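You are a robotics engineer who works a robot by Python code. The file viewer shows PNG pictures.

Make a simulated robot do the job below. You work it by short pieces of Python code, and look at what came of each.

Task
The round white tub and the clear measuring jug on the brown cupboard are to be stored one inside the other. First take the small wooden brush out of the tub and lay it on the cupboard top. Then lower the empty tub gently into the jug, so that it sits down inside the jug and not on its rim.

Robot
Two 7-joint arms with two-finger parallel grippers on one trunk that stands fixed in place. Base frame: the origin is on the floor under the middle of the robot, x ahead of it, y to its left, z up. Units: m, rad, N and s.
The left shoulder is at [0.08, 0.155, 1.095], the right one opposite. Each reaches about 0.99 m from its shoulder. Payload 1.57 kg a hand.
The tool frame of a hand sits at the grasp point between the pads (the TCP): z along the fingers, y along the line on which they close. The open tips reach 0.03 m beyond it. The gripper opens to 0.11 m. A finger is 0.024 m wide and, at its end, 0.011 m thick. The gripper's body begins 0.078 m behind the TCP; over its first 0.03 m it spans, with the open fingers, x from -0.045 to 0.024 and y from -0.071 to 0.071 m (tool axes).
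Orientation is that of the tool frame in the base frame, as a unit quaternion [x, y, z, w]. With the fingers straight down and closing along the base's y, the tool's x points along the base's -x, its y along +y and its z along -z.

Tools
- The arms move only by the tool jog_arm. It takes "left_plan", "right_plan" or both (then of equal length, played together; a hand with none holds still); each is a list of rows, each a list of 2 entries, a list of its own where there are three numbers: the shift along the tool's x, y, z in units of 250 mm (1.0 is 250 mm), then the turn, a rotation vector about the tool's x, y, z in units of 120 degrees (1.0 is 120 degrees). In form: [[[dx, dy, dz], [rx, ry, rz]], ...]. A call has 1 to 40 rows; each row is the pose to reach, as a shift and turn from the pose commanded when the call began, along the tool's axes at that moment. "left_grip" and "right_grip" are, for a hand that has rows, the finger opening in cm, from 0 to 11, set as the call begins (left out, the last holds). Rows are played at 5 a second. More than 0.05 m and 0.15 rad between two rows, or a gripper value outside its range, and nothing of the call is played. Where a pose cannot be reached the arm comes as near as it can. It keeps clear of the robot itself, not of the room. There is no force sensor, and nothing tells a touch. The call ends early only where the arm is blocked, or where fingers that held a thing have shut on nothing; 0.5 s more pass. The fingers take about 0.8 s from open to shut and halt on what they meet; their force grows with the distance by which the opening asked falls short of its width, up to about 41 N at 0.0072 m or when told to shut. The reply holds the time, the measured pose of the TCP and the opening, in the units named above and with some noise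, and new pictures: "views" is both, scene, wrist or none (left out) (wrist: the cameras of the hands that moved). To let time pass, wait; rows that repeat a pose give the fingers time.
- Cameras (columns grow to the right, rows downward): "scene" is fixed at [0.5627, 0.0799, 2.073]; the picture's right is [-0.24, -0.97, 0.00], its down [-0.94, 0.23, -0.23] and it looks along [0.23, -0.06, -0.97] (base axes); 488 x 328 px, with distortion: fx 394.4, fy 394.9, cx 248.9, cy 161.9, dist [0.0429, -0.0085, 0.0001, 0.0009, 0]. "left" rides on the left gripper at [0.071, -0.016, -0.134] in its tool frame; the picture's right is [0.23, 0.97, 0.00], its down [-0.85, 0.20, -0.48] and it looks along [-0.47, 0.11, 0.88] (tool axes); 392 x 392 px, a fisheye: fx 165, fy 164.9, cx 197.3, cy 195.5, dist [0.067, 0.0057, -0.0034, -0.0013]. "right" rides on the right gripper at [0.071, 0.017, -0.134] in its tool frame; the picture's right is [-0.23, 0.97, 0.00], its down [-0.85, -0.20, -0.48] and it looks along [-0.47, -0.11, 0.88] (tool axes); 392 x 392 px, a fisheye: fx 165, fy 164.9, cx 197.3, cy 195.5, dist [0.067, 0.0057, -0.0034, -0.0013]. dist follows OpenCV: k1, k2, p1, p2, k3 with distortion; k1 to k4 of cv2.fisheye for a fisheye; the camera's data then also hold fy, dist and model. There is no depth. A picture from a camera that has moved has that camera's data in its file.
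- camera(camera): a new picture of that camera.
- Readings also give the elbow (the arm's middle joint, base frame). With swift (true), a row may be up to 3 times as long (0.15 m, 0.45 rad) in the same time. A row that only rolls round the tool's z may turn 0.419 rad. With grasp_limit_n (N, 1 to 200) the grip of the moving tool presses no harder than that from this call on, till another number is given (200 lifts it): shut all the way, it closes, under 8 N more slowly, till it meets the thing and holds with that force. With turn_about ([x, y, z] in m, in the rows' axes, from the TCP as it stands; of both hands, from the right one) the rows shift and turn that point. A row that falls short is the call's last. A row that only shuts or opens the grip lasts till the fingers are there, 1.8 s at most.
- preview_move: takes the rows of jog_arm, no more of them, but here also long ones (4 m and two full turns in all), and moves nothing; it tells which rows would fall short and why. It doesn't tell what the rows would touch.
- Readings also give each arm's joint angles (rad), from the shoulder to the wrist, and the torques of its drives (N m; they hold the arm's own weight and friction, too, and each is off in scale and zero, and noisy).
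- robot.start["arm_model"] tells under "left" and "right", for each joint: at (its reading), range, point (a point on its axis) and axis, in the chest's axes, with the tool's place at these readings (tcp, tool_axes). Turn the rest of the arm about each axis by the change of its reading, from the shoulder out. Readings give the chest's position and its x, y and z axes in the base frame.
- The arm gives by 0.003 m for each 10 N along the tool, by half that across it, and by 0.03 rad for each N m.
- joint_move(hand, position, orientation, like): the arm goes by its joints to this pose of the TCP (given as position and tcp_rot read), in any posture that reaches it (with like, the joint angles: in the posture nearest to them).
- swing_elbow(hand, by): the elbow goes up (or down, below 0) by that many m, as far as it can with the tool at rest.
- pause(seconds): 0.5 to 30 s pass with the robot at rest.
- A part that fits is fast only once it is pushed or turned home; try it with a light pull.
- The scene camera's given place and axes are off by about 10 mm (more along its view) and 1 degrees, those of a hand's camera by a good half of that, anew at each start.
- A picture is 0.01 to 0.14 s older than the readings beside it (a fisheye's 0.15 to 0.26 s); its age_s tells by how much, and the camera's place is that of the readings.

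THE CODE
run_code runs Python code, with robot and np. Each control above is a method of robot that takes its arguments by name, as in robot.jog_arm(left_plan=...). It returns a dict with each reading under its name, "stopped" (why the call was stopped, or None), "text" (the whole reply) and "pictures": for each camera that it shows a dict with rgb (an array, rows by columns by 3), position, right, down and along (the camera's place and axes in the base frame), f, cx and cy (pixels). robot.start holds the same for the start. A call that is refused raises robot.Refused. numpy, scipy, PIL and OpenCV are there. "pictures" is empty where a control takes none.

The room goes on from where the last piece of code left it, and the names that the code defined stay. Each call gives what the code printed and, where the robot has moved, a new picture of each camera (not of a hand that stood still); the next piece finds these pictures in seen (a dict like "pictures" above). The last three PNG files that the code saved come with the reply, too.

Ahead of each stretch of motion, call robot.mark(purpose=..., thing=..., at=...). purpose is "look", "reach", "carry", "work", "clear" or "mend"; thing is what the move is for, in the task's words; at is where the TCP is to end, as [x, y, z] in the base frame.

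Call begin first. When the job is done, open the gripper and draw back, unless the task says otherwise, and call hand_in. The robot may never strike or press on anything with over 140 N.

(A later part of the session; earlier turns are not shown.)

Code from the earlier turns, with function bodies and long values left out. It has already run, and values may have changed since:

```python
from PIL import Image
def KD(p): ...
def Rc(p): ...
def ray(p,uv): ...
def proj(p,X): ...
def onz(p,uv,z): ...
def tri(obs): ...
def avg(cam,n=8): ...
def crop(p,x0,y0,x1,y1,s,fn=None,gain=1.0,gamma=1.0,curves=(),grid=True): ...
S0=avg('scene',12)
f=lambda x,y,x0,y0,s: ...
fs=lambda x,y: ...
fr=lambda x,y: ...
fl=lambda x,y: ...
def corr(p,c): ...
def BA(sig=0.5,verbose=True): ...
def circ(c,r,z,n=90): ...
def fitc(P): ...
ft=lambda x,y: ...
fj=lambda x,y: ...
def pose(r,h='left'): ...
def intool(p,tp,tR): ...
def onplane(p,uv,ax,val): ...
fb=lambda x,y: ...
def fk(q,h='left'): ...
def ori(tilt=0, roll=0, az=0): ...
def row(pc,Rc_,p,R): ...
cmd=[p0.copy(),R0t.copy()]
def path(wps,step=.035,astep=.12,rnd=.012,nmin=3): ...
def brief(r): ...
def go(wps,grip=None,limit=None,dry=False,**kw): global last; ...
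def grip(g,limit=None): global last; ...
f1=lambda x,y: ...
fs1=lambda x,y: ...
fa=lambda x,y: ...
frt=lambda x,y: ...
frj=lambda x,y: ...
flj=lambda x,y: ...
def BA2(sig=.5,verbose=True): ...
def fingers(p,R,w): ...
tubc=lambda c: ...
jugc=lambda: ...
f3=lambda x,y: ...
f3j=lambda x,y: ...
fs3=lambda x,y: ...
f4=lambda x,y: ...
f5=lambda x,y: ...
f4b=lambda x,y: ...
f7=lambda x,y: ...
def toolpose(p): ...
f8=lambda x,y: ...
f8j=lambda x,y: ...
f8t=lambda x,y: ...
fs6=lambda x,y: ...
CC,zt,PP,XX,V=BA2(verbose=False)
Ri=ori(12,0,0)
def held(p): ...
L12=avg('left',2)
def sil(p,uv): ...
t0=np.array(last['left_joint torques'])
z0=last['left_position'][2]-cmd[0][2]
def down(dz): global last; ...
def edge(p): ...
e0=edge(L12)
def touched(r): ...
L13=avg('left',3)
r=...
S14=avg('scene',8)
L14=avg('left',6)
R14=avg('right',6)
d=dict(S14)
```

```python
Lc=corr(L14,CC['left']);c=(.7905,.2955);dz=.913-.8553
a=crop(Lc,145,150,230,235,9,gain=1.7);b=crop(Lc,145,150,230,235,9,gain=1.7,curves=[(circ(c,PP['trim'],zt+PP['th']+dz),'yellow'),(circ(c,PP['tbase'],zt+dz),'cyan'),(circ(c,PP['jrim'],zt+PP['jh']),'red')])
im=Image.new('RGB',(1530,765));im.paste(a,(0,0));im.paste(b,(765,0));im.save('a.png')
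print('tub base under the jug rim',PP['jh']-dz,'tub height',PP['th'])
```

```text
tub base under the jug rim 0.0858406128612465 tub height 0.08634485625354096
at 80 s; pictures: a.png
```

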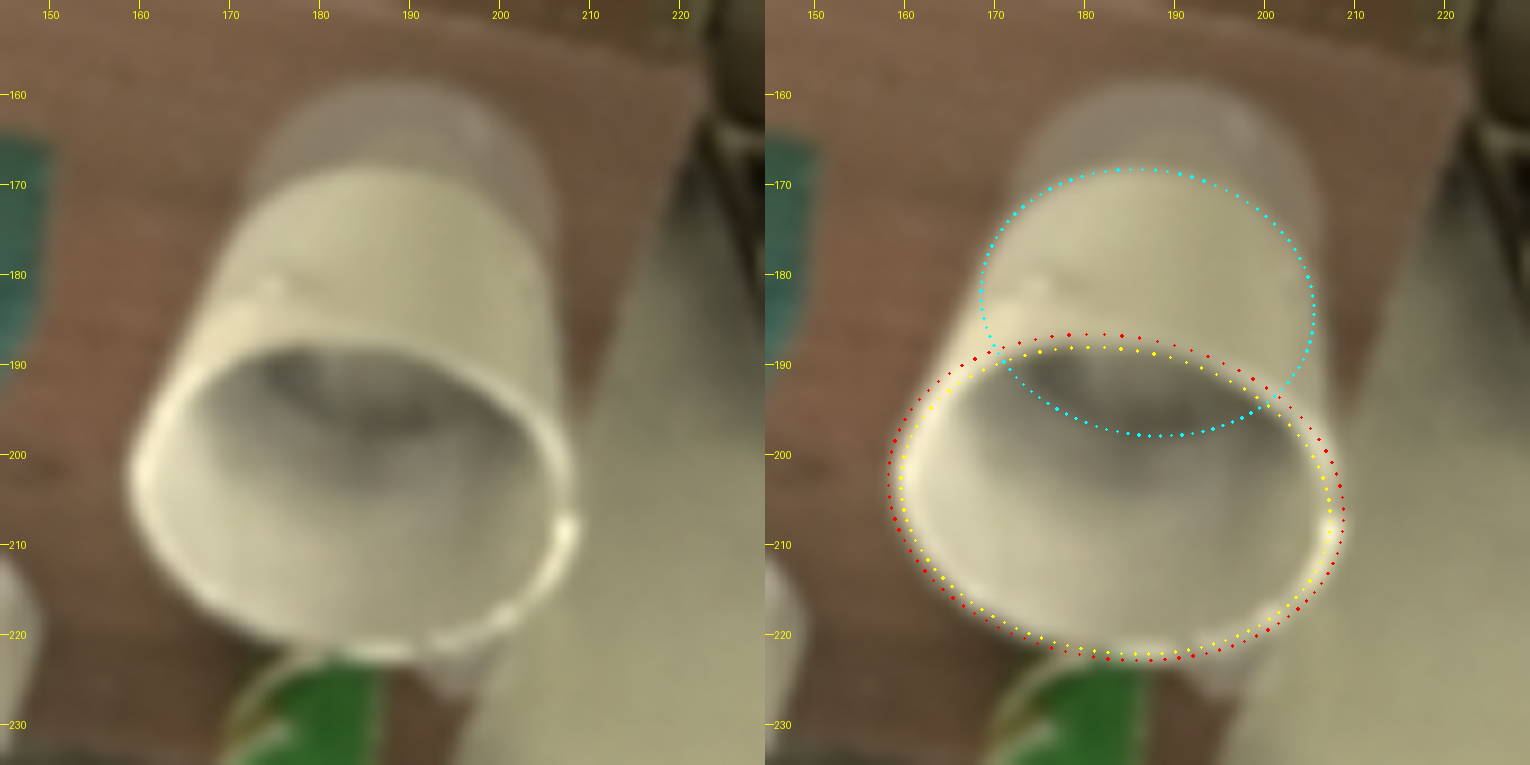

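Request:
hand_in()

```text
Handed in.
```

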